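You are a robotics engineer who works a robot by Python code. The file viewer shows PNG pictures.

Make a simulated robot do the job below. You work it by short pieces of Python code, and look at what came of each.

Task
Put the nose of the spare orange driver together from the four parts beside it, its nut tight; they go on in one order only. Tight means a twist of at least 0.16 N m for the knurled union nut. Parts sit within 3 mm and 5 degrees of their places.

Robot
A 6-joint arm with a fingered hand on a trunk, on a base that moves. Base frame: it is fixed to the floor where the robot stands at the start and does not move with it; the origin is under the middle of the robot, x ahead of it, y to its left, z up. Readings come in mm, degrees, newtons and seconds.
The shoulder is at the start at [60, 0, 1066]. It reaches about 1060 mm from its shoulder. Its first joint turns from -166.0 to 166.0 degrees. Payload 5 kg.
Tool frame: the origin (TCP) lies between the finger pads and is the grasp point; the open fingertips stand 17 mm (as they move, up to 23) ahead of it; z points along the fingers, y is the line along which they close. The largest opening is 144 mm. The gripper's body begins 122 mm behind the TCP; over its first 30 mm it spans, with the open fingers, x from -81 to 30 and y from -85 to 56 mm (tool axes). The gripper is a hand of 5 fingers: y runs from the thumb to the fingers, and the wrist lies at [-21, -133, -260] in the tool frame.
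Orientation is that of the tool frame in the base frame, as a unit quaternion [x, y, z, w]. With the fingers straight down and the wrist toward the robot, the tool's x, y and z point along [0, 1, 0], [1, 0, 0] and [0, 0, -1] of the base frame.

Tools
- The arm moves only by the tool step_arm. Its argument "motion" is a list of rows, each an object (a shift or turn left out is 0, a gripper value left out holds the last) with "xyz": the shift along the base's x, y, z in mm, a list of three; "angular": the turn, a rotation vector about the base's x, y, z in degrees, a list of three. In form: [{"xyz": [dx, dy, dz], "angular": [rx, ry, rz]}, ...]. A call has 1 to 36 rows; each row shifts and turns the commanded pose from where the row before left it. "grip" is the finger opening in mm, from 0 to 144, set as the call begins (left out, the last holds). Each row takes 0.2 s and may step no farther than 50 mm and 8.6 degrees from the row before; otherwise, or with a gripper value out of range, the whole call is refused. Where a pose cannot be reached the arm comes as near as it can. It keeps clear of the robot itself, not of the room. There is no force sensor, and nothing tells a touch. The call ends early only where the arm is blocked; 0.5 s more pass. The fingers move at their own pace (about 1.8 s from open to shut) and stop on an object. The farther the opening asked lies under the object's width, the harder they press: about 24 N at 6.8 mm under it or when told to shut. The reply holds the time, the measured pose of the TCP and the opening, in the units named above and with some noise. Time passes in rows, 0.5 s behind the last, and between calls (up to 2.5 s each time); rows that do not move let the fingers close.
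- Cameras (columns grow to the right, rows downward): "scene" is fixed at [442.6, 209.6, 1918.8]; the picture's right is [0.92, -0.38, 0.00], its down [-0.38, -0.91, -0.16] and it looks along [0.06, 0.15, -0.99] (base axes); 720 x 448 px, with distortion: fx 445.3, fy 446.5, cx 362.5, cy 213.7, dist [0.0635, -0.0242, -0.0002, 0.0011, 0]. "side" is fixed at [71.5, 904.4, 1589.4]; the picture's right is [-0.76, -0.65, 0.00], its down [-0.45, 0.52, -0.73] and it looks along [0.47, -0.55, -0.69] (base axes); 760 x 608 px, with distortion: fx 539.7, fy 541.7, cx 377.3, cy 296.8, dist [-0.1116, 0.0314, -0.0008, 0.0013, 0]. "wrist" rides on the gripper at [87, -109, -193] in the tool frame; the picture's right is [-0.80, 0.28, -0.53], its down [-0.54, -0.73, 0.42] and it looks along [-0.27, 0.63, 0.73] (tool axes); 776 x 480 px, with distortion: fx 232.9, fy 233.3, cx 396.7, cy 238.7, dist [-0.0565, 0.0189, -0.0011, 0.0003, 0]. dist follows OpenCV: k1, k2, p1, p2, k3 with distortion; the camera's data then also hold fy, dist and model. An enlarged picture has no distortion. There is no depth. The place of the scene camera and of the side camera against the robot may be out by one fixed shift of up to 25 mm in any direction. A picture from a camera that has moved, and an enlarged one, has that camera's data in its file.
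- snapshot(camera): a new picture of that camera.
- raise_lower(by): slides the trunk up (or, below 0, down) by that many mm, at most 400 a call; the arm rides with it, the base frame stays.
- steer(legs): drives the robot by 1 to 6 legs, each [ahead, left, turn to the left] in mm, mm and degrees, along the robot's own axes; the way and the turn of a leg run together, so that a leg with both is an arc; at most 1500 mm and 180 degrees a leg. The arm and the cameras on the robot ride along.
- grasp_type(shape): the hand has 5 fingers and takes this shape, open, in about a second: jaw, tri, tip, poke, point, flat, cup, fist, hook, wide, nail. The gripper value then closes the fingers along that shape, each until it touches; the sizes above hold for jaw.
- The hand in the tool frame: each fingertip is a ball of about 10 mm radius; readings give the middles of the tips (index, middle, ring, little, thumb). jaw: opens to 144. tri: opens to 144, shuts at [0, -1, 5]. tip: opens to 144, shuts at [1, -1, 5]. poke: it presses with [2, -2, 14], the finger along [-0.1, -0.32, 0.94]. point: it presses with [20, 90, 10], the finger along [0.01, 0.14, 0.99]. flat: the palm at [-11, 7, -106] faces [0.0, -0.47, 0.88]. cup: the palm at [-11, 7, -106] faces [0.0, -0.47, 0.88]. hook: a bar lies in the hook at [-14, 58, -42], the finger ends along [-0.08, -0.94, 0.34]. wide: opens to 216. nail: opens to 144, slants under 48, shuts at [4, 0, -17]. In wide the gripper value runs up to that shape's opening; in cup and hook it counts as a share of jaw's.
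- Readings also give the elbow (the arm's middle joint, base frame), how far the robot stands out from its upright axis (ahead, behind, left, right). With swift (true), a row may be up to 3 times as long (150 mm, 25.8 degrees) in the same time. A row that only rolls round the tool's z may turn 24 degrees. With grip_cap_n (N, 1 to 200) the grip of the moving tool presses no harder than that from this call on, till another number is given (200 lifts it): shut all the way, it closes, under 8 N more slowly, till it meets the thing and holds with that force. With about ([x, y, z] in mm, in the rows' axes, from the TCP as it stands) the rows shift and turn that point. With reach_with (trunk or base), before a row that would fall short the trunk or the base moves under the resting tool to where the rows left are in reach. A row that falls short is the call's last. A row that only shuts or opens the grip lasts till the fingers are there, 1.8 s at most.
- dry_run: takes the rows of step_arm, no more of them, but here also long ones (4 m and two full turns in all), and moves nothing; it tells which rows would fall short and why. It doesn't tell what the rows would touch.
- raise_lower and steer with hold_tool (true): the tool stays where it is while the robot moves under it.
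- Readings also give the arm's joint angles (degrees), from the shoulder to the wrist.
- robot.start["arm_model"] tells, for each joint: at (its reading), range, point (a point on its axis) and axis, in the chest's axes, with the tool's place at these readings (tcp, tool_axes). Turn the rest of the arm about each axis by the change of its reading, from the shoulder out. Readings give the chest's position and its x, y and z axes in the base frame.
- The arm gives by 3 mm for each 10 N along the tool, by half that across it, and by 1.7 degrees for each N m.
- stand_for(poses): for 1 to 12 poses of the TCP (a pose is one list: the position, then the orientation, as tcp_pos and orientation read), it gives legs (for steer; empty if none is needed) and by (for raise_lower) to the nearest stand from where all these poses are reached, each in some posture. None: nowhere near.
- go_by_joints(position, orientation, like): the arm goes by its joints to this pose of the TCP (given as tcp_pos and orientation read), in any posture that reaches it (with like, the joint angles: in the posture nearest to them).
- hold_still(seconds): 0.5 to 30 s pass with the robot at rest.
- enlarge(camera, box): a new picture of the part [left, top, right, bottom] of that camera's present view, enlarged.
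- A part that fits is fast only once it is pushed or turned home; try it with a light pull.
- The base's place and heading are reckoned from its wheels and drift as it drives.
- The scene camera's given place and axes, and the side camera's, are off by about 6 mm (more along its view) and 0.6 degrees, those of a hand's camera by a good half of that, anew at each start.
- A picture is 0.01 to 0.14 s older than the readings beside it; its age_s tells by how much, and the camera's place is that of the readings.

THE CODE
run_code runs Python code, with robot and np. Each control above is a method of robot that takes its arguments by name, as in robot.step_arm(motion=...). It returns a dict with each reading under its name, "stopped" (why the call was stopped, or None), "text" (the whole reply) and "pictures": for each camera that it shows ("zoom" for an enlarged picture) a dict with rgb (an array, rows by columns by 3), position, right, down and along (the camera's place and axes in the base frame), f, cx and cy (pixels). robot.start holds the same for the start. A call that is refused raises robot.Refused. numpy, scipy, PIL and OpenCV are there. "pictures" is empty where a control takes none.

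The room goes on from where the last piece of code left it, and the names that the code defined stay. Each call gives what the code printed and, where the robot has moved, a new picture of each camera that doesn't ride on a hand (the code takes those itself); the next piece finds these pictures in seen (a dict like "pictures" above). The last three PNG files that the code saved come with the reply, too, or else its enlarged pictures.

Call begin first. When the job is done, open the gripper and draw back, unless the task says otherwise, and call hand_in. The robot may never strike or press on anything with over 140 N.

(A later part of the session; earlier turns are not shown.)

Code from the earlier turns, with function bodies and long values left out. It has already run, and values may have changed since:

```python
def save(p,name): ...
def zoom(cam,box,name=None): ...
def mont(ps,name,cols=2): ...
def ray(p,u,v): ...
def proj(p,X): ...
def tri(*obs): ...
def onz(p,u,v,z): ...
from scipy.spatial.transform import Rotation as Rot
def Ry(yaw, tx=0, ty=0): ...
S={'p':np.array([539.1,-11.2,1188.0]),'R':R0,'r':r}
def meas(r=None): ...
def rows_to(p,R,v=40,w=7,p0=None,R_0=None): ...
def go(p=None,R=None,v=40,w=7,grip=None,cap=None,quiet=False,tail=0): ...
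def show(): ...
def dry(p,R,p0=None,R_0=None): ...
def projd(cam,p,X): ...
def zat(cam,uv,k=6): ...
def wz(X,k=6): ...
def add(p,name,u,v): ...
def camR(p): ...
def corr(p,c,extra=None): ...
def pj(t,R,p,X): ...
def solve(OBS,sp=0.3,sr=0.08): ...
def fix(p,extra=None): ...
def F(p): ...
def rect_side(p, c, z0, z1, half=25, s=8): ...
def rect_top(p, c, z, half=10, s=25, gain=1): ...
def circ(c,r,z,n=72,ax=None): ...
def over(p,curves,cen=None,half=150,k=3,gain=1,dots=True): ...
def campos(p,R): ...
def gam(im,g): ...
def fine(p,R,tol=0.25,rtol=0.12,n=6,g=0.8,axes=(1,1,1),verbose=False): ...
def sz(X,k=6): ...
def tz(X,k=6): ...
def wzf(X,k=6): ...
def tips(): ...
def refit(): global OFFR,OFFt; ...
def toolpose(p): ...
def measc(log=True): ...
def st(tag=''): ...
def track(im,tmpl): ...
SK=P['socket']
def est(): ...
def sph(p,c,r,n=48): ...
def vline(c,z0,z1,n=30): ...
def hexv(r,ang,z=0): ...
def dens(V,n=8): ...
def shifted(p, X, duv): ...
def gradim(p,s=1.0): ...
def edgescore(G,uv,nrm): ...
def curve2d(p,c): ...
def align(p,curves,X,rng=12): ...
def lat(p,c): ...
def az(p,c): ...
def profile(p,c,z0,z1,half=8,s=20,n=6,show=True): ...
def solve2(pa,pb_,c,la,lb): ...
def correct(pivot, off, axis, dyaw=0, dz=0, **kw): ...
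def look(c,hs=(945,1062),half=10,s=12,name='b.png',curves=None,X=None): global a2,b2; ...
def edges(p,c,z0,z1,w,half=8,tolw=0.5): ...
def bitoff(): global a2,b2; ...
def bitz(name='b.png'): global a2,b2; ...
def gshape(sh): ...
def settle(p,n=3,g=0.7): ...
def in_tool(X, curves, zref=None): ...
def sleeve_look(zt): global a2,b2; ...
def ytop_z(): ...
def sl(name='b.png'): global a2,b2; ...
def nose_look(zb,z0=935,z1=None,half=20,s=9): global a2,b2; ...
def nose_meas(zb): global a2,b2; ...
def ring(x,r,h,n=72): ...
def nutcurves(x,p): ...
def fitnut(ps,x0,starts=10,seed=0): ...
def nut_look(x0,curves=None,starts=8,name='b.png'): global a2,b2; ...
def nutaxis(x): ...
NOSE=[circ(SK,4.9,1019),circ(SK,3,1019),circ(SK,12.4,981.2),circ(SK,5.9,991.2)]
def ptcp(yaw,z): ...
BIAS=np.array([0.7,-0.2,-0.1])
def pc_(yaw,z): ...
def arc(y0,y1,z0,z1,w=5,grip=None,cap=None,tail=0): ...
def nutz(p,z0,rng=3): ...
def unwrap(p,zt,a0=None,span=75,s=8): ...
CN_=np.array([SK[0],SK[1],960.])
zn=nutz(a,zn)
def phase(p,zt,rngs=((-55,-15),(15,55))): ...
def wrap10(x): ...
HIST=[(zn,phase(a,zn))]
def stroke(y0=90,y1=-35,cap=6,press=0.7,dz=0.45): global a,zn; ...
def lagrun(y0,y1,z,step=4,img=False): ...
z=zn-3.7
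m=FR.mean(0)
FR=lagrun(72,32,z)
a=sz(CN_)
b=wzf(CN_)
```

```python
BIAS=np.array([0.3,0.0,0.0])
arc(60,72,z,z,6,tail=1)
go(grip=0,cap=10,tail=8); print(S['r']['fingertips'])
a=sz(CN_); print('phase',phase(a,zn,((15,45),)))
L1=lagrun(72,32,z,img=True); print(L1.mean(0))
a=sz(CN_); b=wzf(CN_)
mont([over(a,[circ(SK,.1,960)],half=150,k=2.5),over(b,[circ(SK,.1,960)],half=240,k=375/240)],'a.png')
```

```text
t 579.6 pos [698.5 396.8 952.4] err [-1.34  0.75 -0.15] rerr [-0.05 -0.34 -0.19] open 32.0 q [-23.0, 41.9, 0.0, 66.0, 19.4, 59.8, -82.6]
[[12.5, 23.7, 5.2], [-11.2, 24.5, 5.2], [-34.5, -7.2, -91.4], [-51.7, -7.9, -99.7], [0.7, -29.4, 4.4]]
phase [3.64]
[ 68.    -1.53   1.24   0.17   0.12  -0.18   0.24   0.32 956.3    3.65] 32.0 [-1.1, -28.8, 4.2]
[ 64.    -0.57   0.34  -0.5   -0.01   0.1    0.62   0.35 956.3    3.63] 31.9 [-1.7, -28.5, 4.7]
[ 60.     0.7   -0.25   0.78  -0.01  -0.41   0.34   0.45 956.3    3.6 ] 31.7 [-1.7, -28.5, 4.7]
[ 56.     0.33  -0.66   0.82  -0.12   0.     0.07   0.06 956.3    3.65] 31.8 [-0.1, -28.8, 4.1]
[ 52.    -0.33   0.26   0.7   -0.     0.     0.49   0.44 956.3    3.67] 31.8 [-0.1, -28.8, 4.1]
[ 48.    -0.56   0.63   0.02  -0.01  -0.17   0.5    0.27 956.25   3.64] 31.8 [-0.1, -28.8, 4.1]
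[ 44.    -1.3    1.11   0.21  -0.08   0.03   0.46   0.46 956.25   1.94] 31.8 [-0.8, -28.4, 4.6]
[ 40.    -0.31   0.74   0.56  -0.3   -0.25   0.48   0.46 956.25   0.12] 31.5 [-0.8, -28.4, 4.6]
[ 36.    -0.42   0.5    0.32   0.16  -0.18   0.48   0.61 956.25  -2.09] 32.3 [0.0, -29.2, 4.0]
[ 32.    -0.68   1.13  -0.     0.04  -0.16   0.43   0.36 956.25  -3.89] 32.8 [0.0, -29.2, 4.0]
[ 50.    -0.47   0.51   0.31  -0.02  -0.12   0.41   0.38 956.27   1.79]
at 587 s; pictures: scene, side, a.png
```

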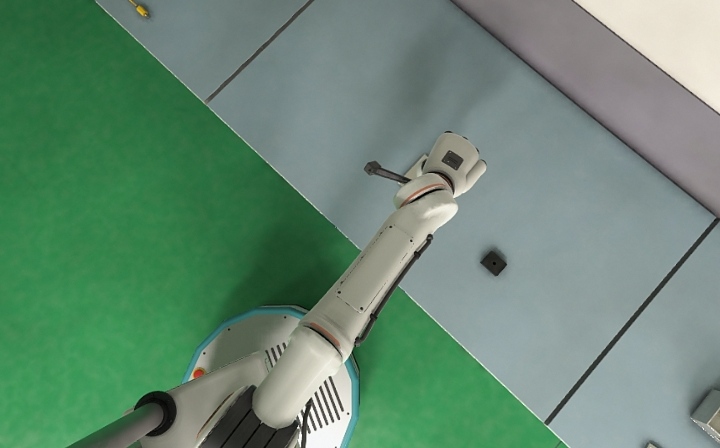

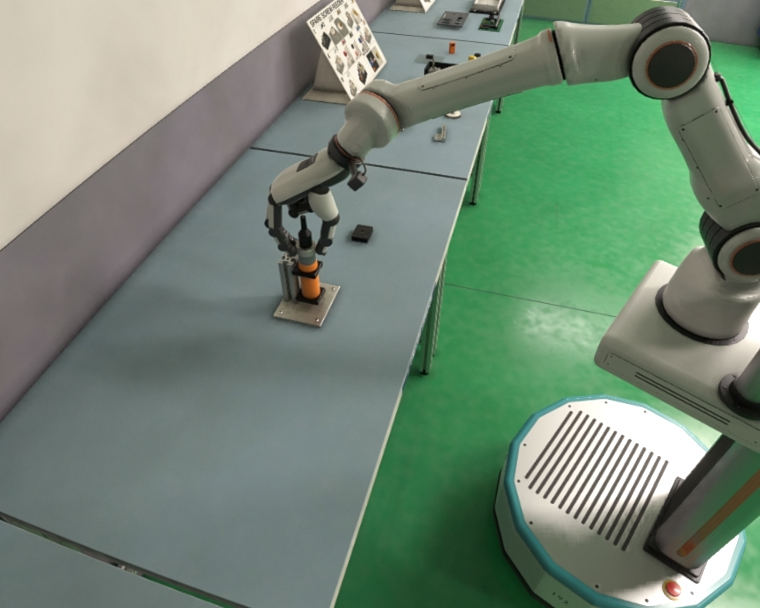

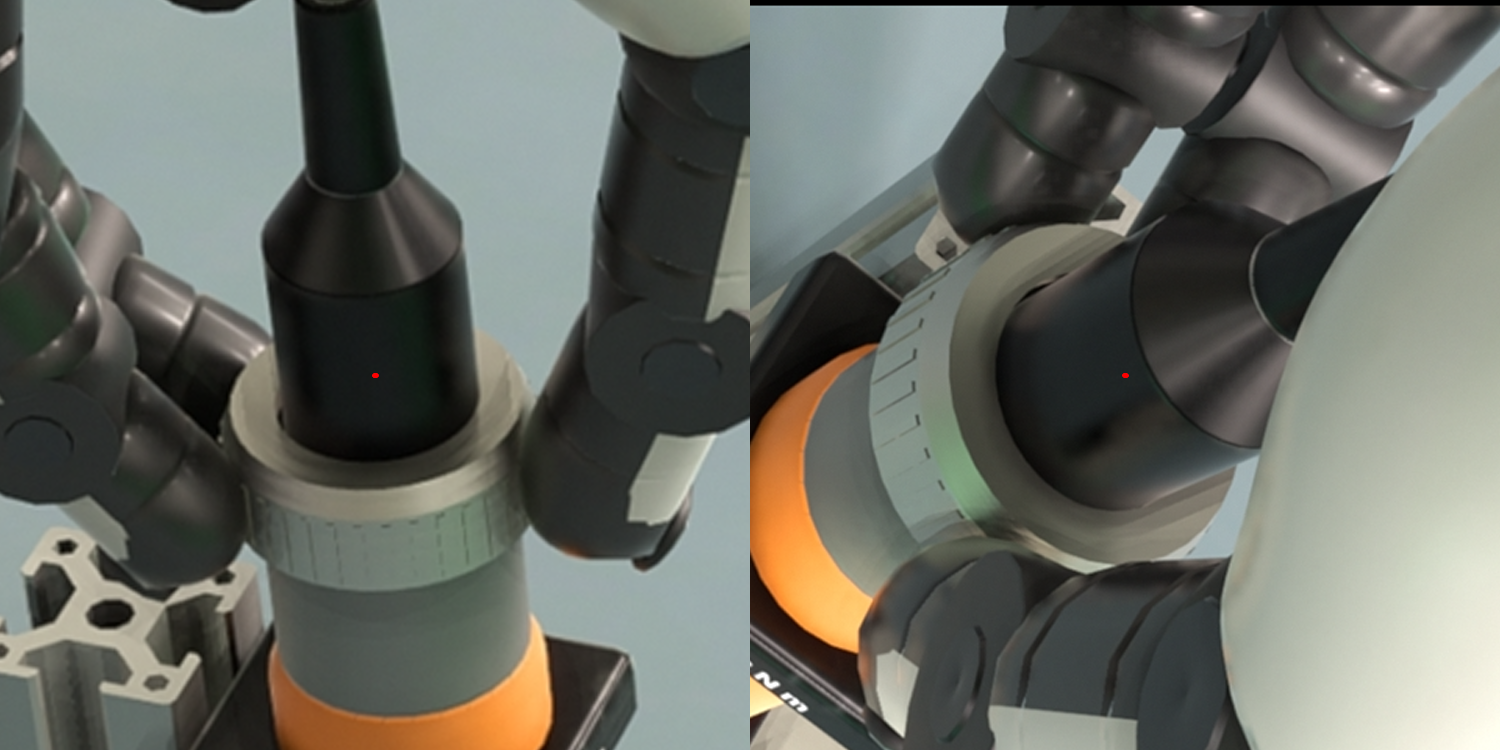

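```python
go(grip=56,tail=3)
arc(32,76,z,z,6,tail=1)
F2=lagrun(76,60,z); print('free',F2.mean(0))
a=sz(CN_); print(nutz(a,zn,1),phase(a,zn))
arc(60,76,z,z,6,tail=1)
go(grip=0,cap=14,tail=8); print(S['r']['fingertips'])
a=sz(CN_); print('phase',phase(a,zn,((15,45),)))
L2=lagrun(76,32,z,img=True); print(L2.mean(0))
```

```text
t 589.1 pos [700.  397.6 951.8] err [-0.27  1.88 -0.75] rerr [0. 0. 0.] open 56.4 q [-29.8, 33.0, 0.0, 80.5, -6.1, 34.1, -12.7]
free [66.   -0.45  0.91  0.01 -0.01 -0.15 -0.02 -0.  ]
956.2499999999761 [-0.41 -4.11]
t 598.3 pos [697.7 395.8 952. ] err [-2.09 -0.27 -0.55] rerr [-0.11  0.01 -0.25] open 31.1 q [-22.7, 43.7, 0.0, 63.0, 18.5, 64.2, -87.0]
[[13.4, 21.6, 5.6], [-11.5, 24.0, 4.7], [-34.2, -7.3, -91.4], [-51.8, -7.9, -98.7], [-0.3, -29.1, 4.3]]
phase [-3.91]
[ 72.    -1.95   0.3   -0.21  -0.16  -0.23   0.14   0.17 956.3   -4.  ] 30.6 [-1.5, -28.4, 4.5]
[ 68.    -2.28   1.08  -0.56   0.34  -0.07   0.5    0.44 956.3   -3.98] 30.0 [-2.2, -29.0, 3.6]
[ 64.    -2.79   0.72  -0.38   0.17  -0.11   0.47   0.57 956.3   -4.96] 30.3 [-3.4, -29.6, 4.1]
[ 60.    -1.3    0.87  -0.03   0.09  -0.15   0.7    0.68 956.25   1.1 ] 31.1 [-1.7, -28.8, 4.0]
[ 56.    -2.03   1.     0.01   0.09  -0.19   0.68   0.65 956.25  -0.98] 31.3 [-1.7, -28.8, 4.0]
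[ 52.    -2.94   2.58  -0.64  -0.21  -0.14   0.34   0.44 956.25  -0.49] 31.6 [4.5, -27.7, 4.8]
[ 48.    -3.65   3.22  -0.89  -0.21   0.04   0.45   0.31 956.25  -0.44] 30.2 [2.1, -28.1, 3.9]
[ 44.    -3.39   3.6   -0.49   0.19  -0.23   0.62   0.72 956.25  -0.52] 30.8 [0.3, -27.8, 4.4]
[ 40.    -4.87   3.52  -0.03   0.26  -0.29   0.69   0.56 956.25  -0.7 ] 30.9 [-1.3, -27.9, 4.2]
[ 36.    -2.33   2.65   0.03   0.13  -0.06   0.31   0.51 956.25  -0.79] 31.4 [-0.3, -27.2, 4.4]
[ 32.    -2.25   2.87   0.11   0.17  -0.3    0.32   0.36 956.2   -0.67] 31.4 [-0.4, -28.3, 4.0]
[ 52.    -2.71   2.04  -0.28   0.08  -0.16   0.47   0.49 956.26  -1.5 ]
at 607 s; pictures: scene, side, 1125_zoom.png, 1128_zoom.png, 1131_zoom.png
```

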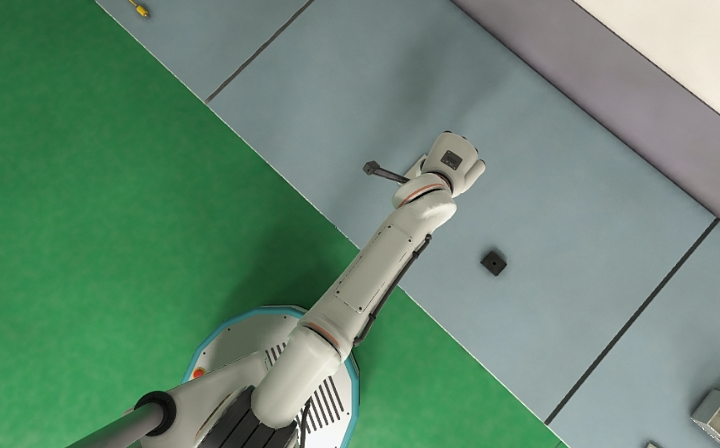

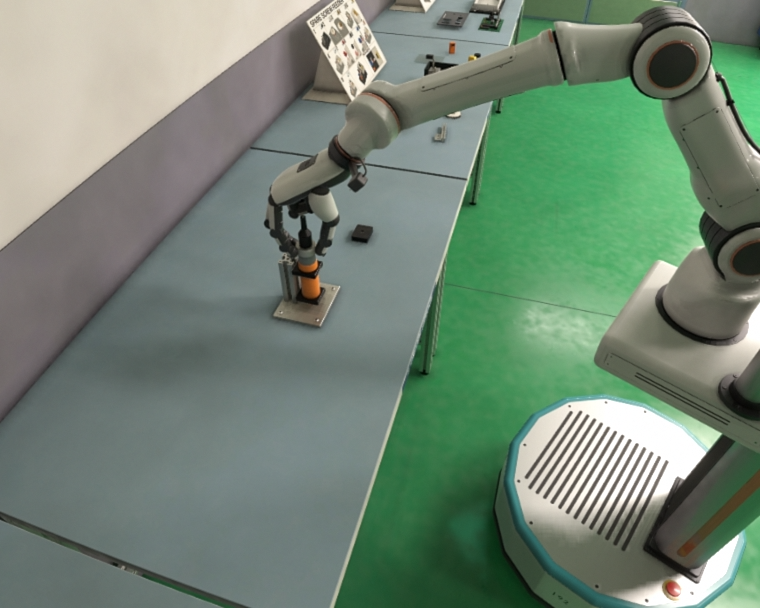

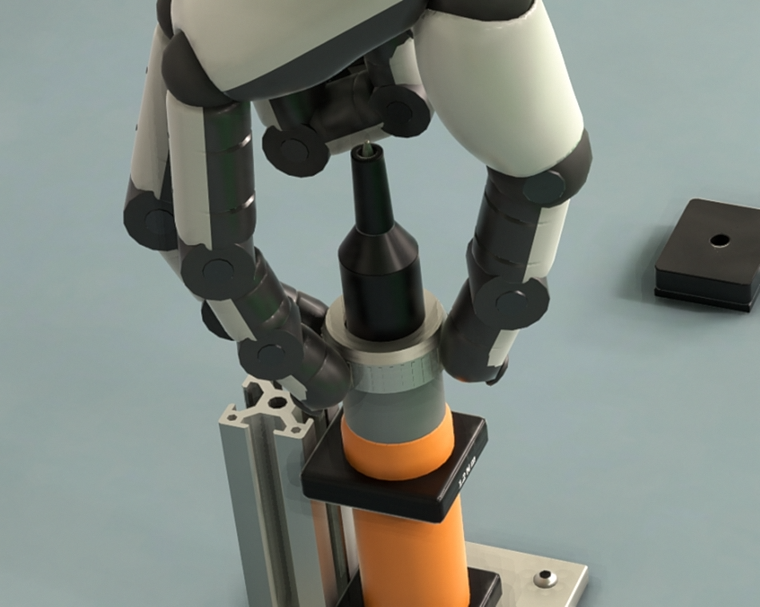

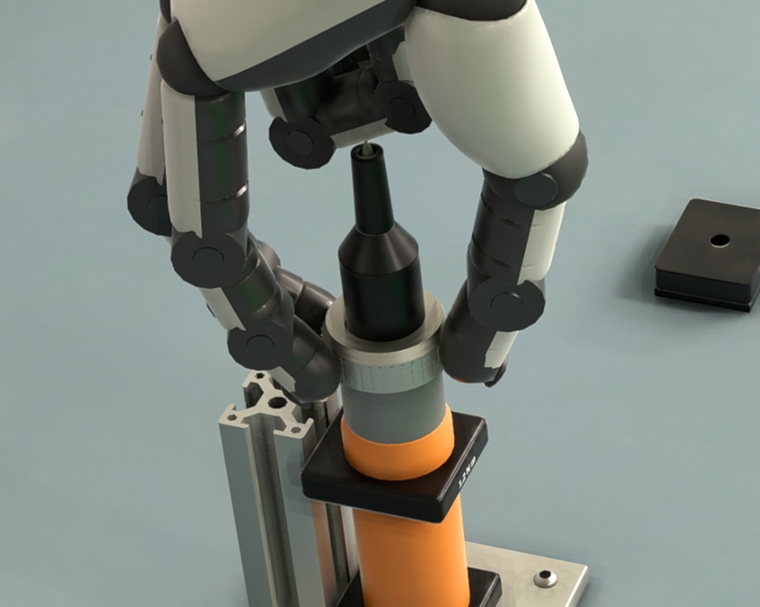

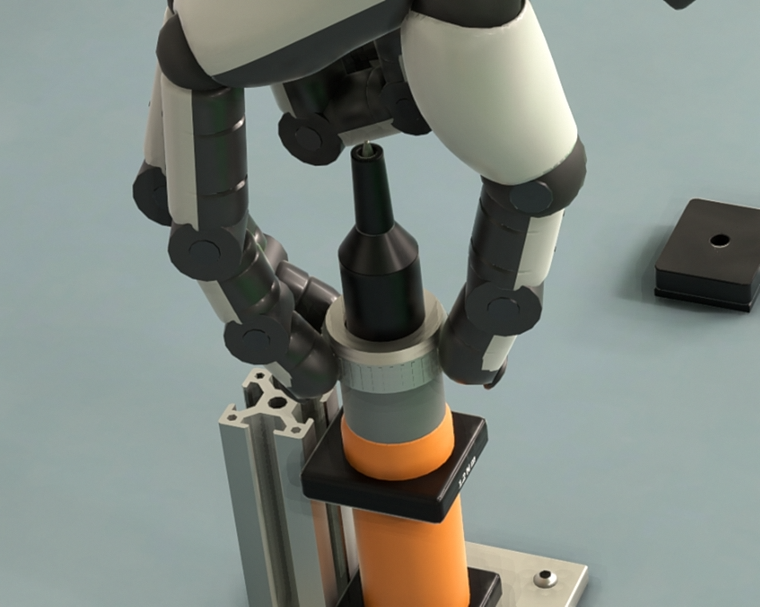

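```python
go(grip=66,tail=4)
mp,mR=est(); print('unloaded',mp-S['p'],(mR*S['R'].inv()).as_rotvec(degrees=True))
go(S['p']+[0,0,130],v=10,tail=1)
b=wzf(np.array([SK[0],SK[1],975]))
go([560,120,1150],Ry(10),v=30,grip=100,cap=200)
S['r']=robot.hold_still(seconds=3)
a=sz(np.array([SK[0],SK[1],940])); t=tz(np.array([SK[0],SK[1],940]))
print('nut top',nutz(a,zn,1),phase(a,zn))
x,f=fitnut([a,align(b,NOSE,SK)],[SK[0],SK[1],956.2,0,0],3); print('nut',x[:2]-SK[:2],x[2:])
print('nose',edges(a,SK,1011,1015,10.2,9),edges(a,SK,968,974,24.8,16))
mont([a,b,t,sz(np.array([774,154,810]))],'a.png')
save(gam(rect_side(a,SK,915,1030,26,8),1.3),'b.png')
```

```text
t 609.1 pos [698.9 398.  953.2] err [-1.37  2.28  0.65] rerr [-0.01 -0.26 -0.05] open 66.3 q [-29.9, 32.9, 0.0, 80.7, -6.2, 33.8, -12.6]
unloaded [-0.93  2.25  0.13] [ 0.   -0.22  0.  ]
t 612.2 pos [ 700.3  398.2 1082.7] err [0.03 2.48 0.15] rerr [-0.01 -0.26 -0.05] open 66.3 q [-29.9, 28.8, 0.0, 68.5, -12.3, 52.9, -17.0]
t 615.0 pos [ 556.7  120.5 1148.7] err [-3.3  0.5 -1.3] rerr [ 0.19 -0.31 -0.02] open 97.3 q [-11.6, -12.2, 0.0, 109.3, -15.3, 53.2, -11.8]
nut top 956.1499999999762 [ 2.12 -1.4 ]
nut [0.19 0.25] [956.06   0.55   0.37]
nose 0.10000000000000009 0.20000000000000018
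at 618 s; pictures: scene, side, a.png, b.png
```

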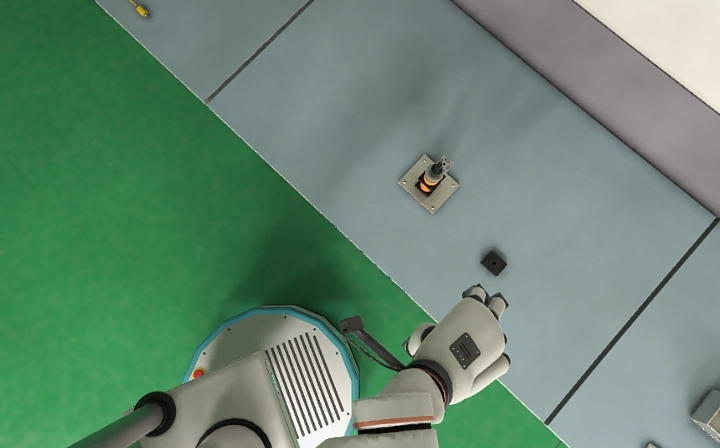

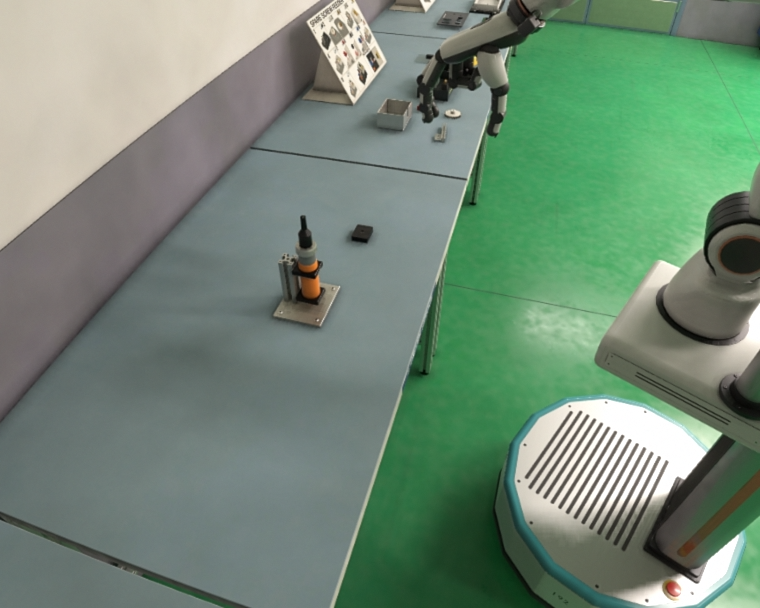

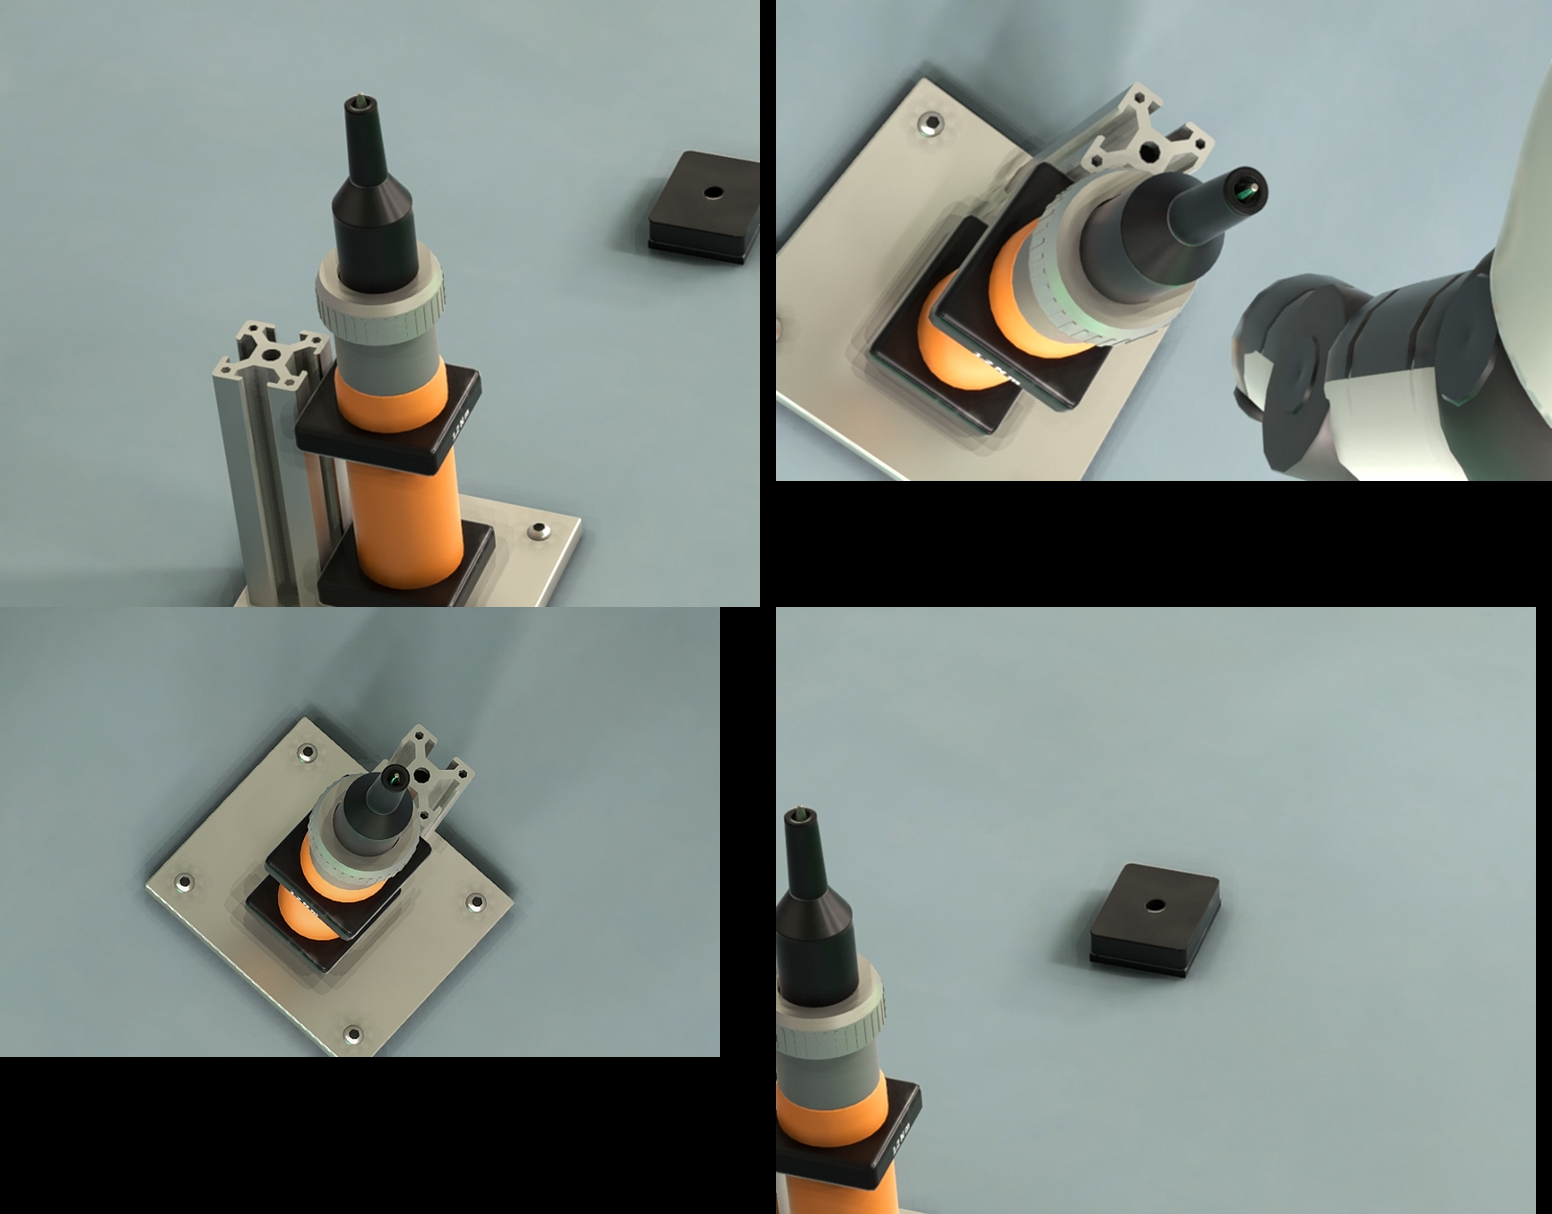

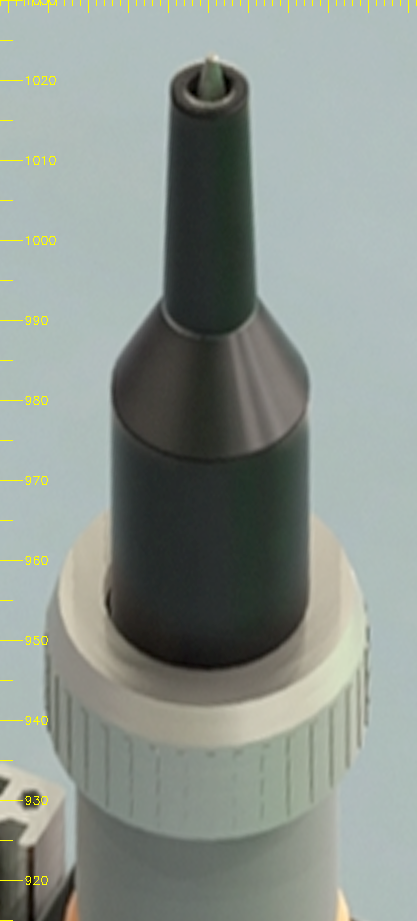

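Request:
hand_in()

```text
Handed in.
```

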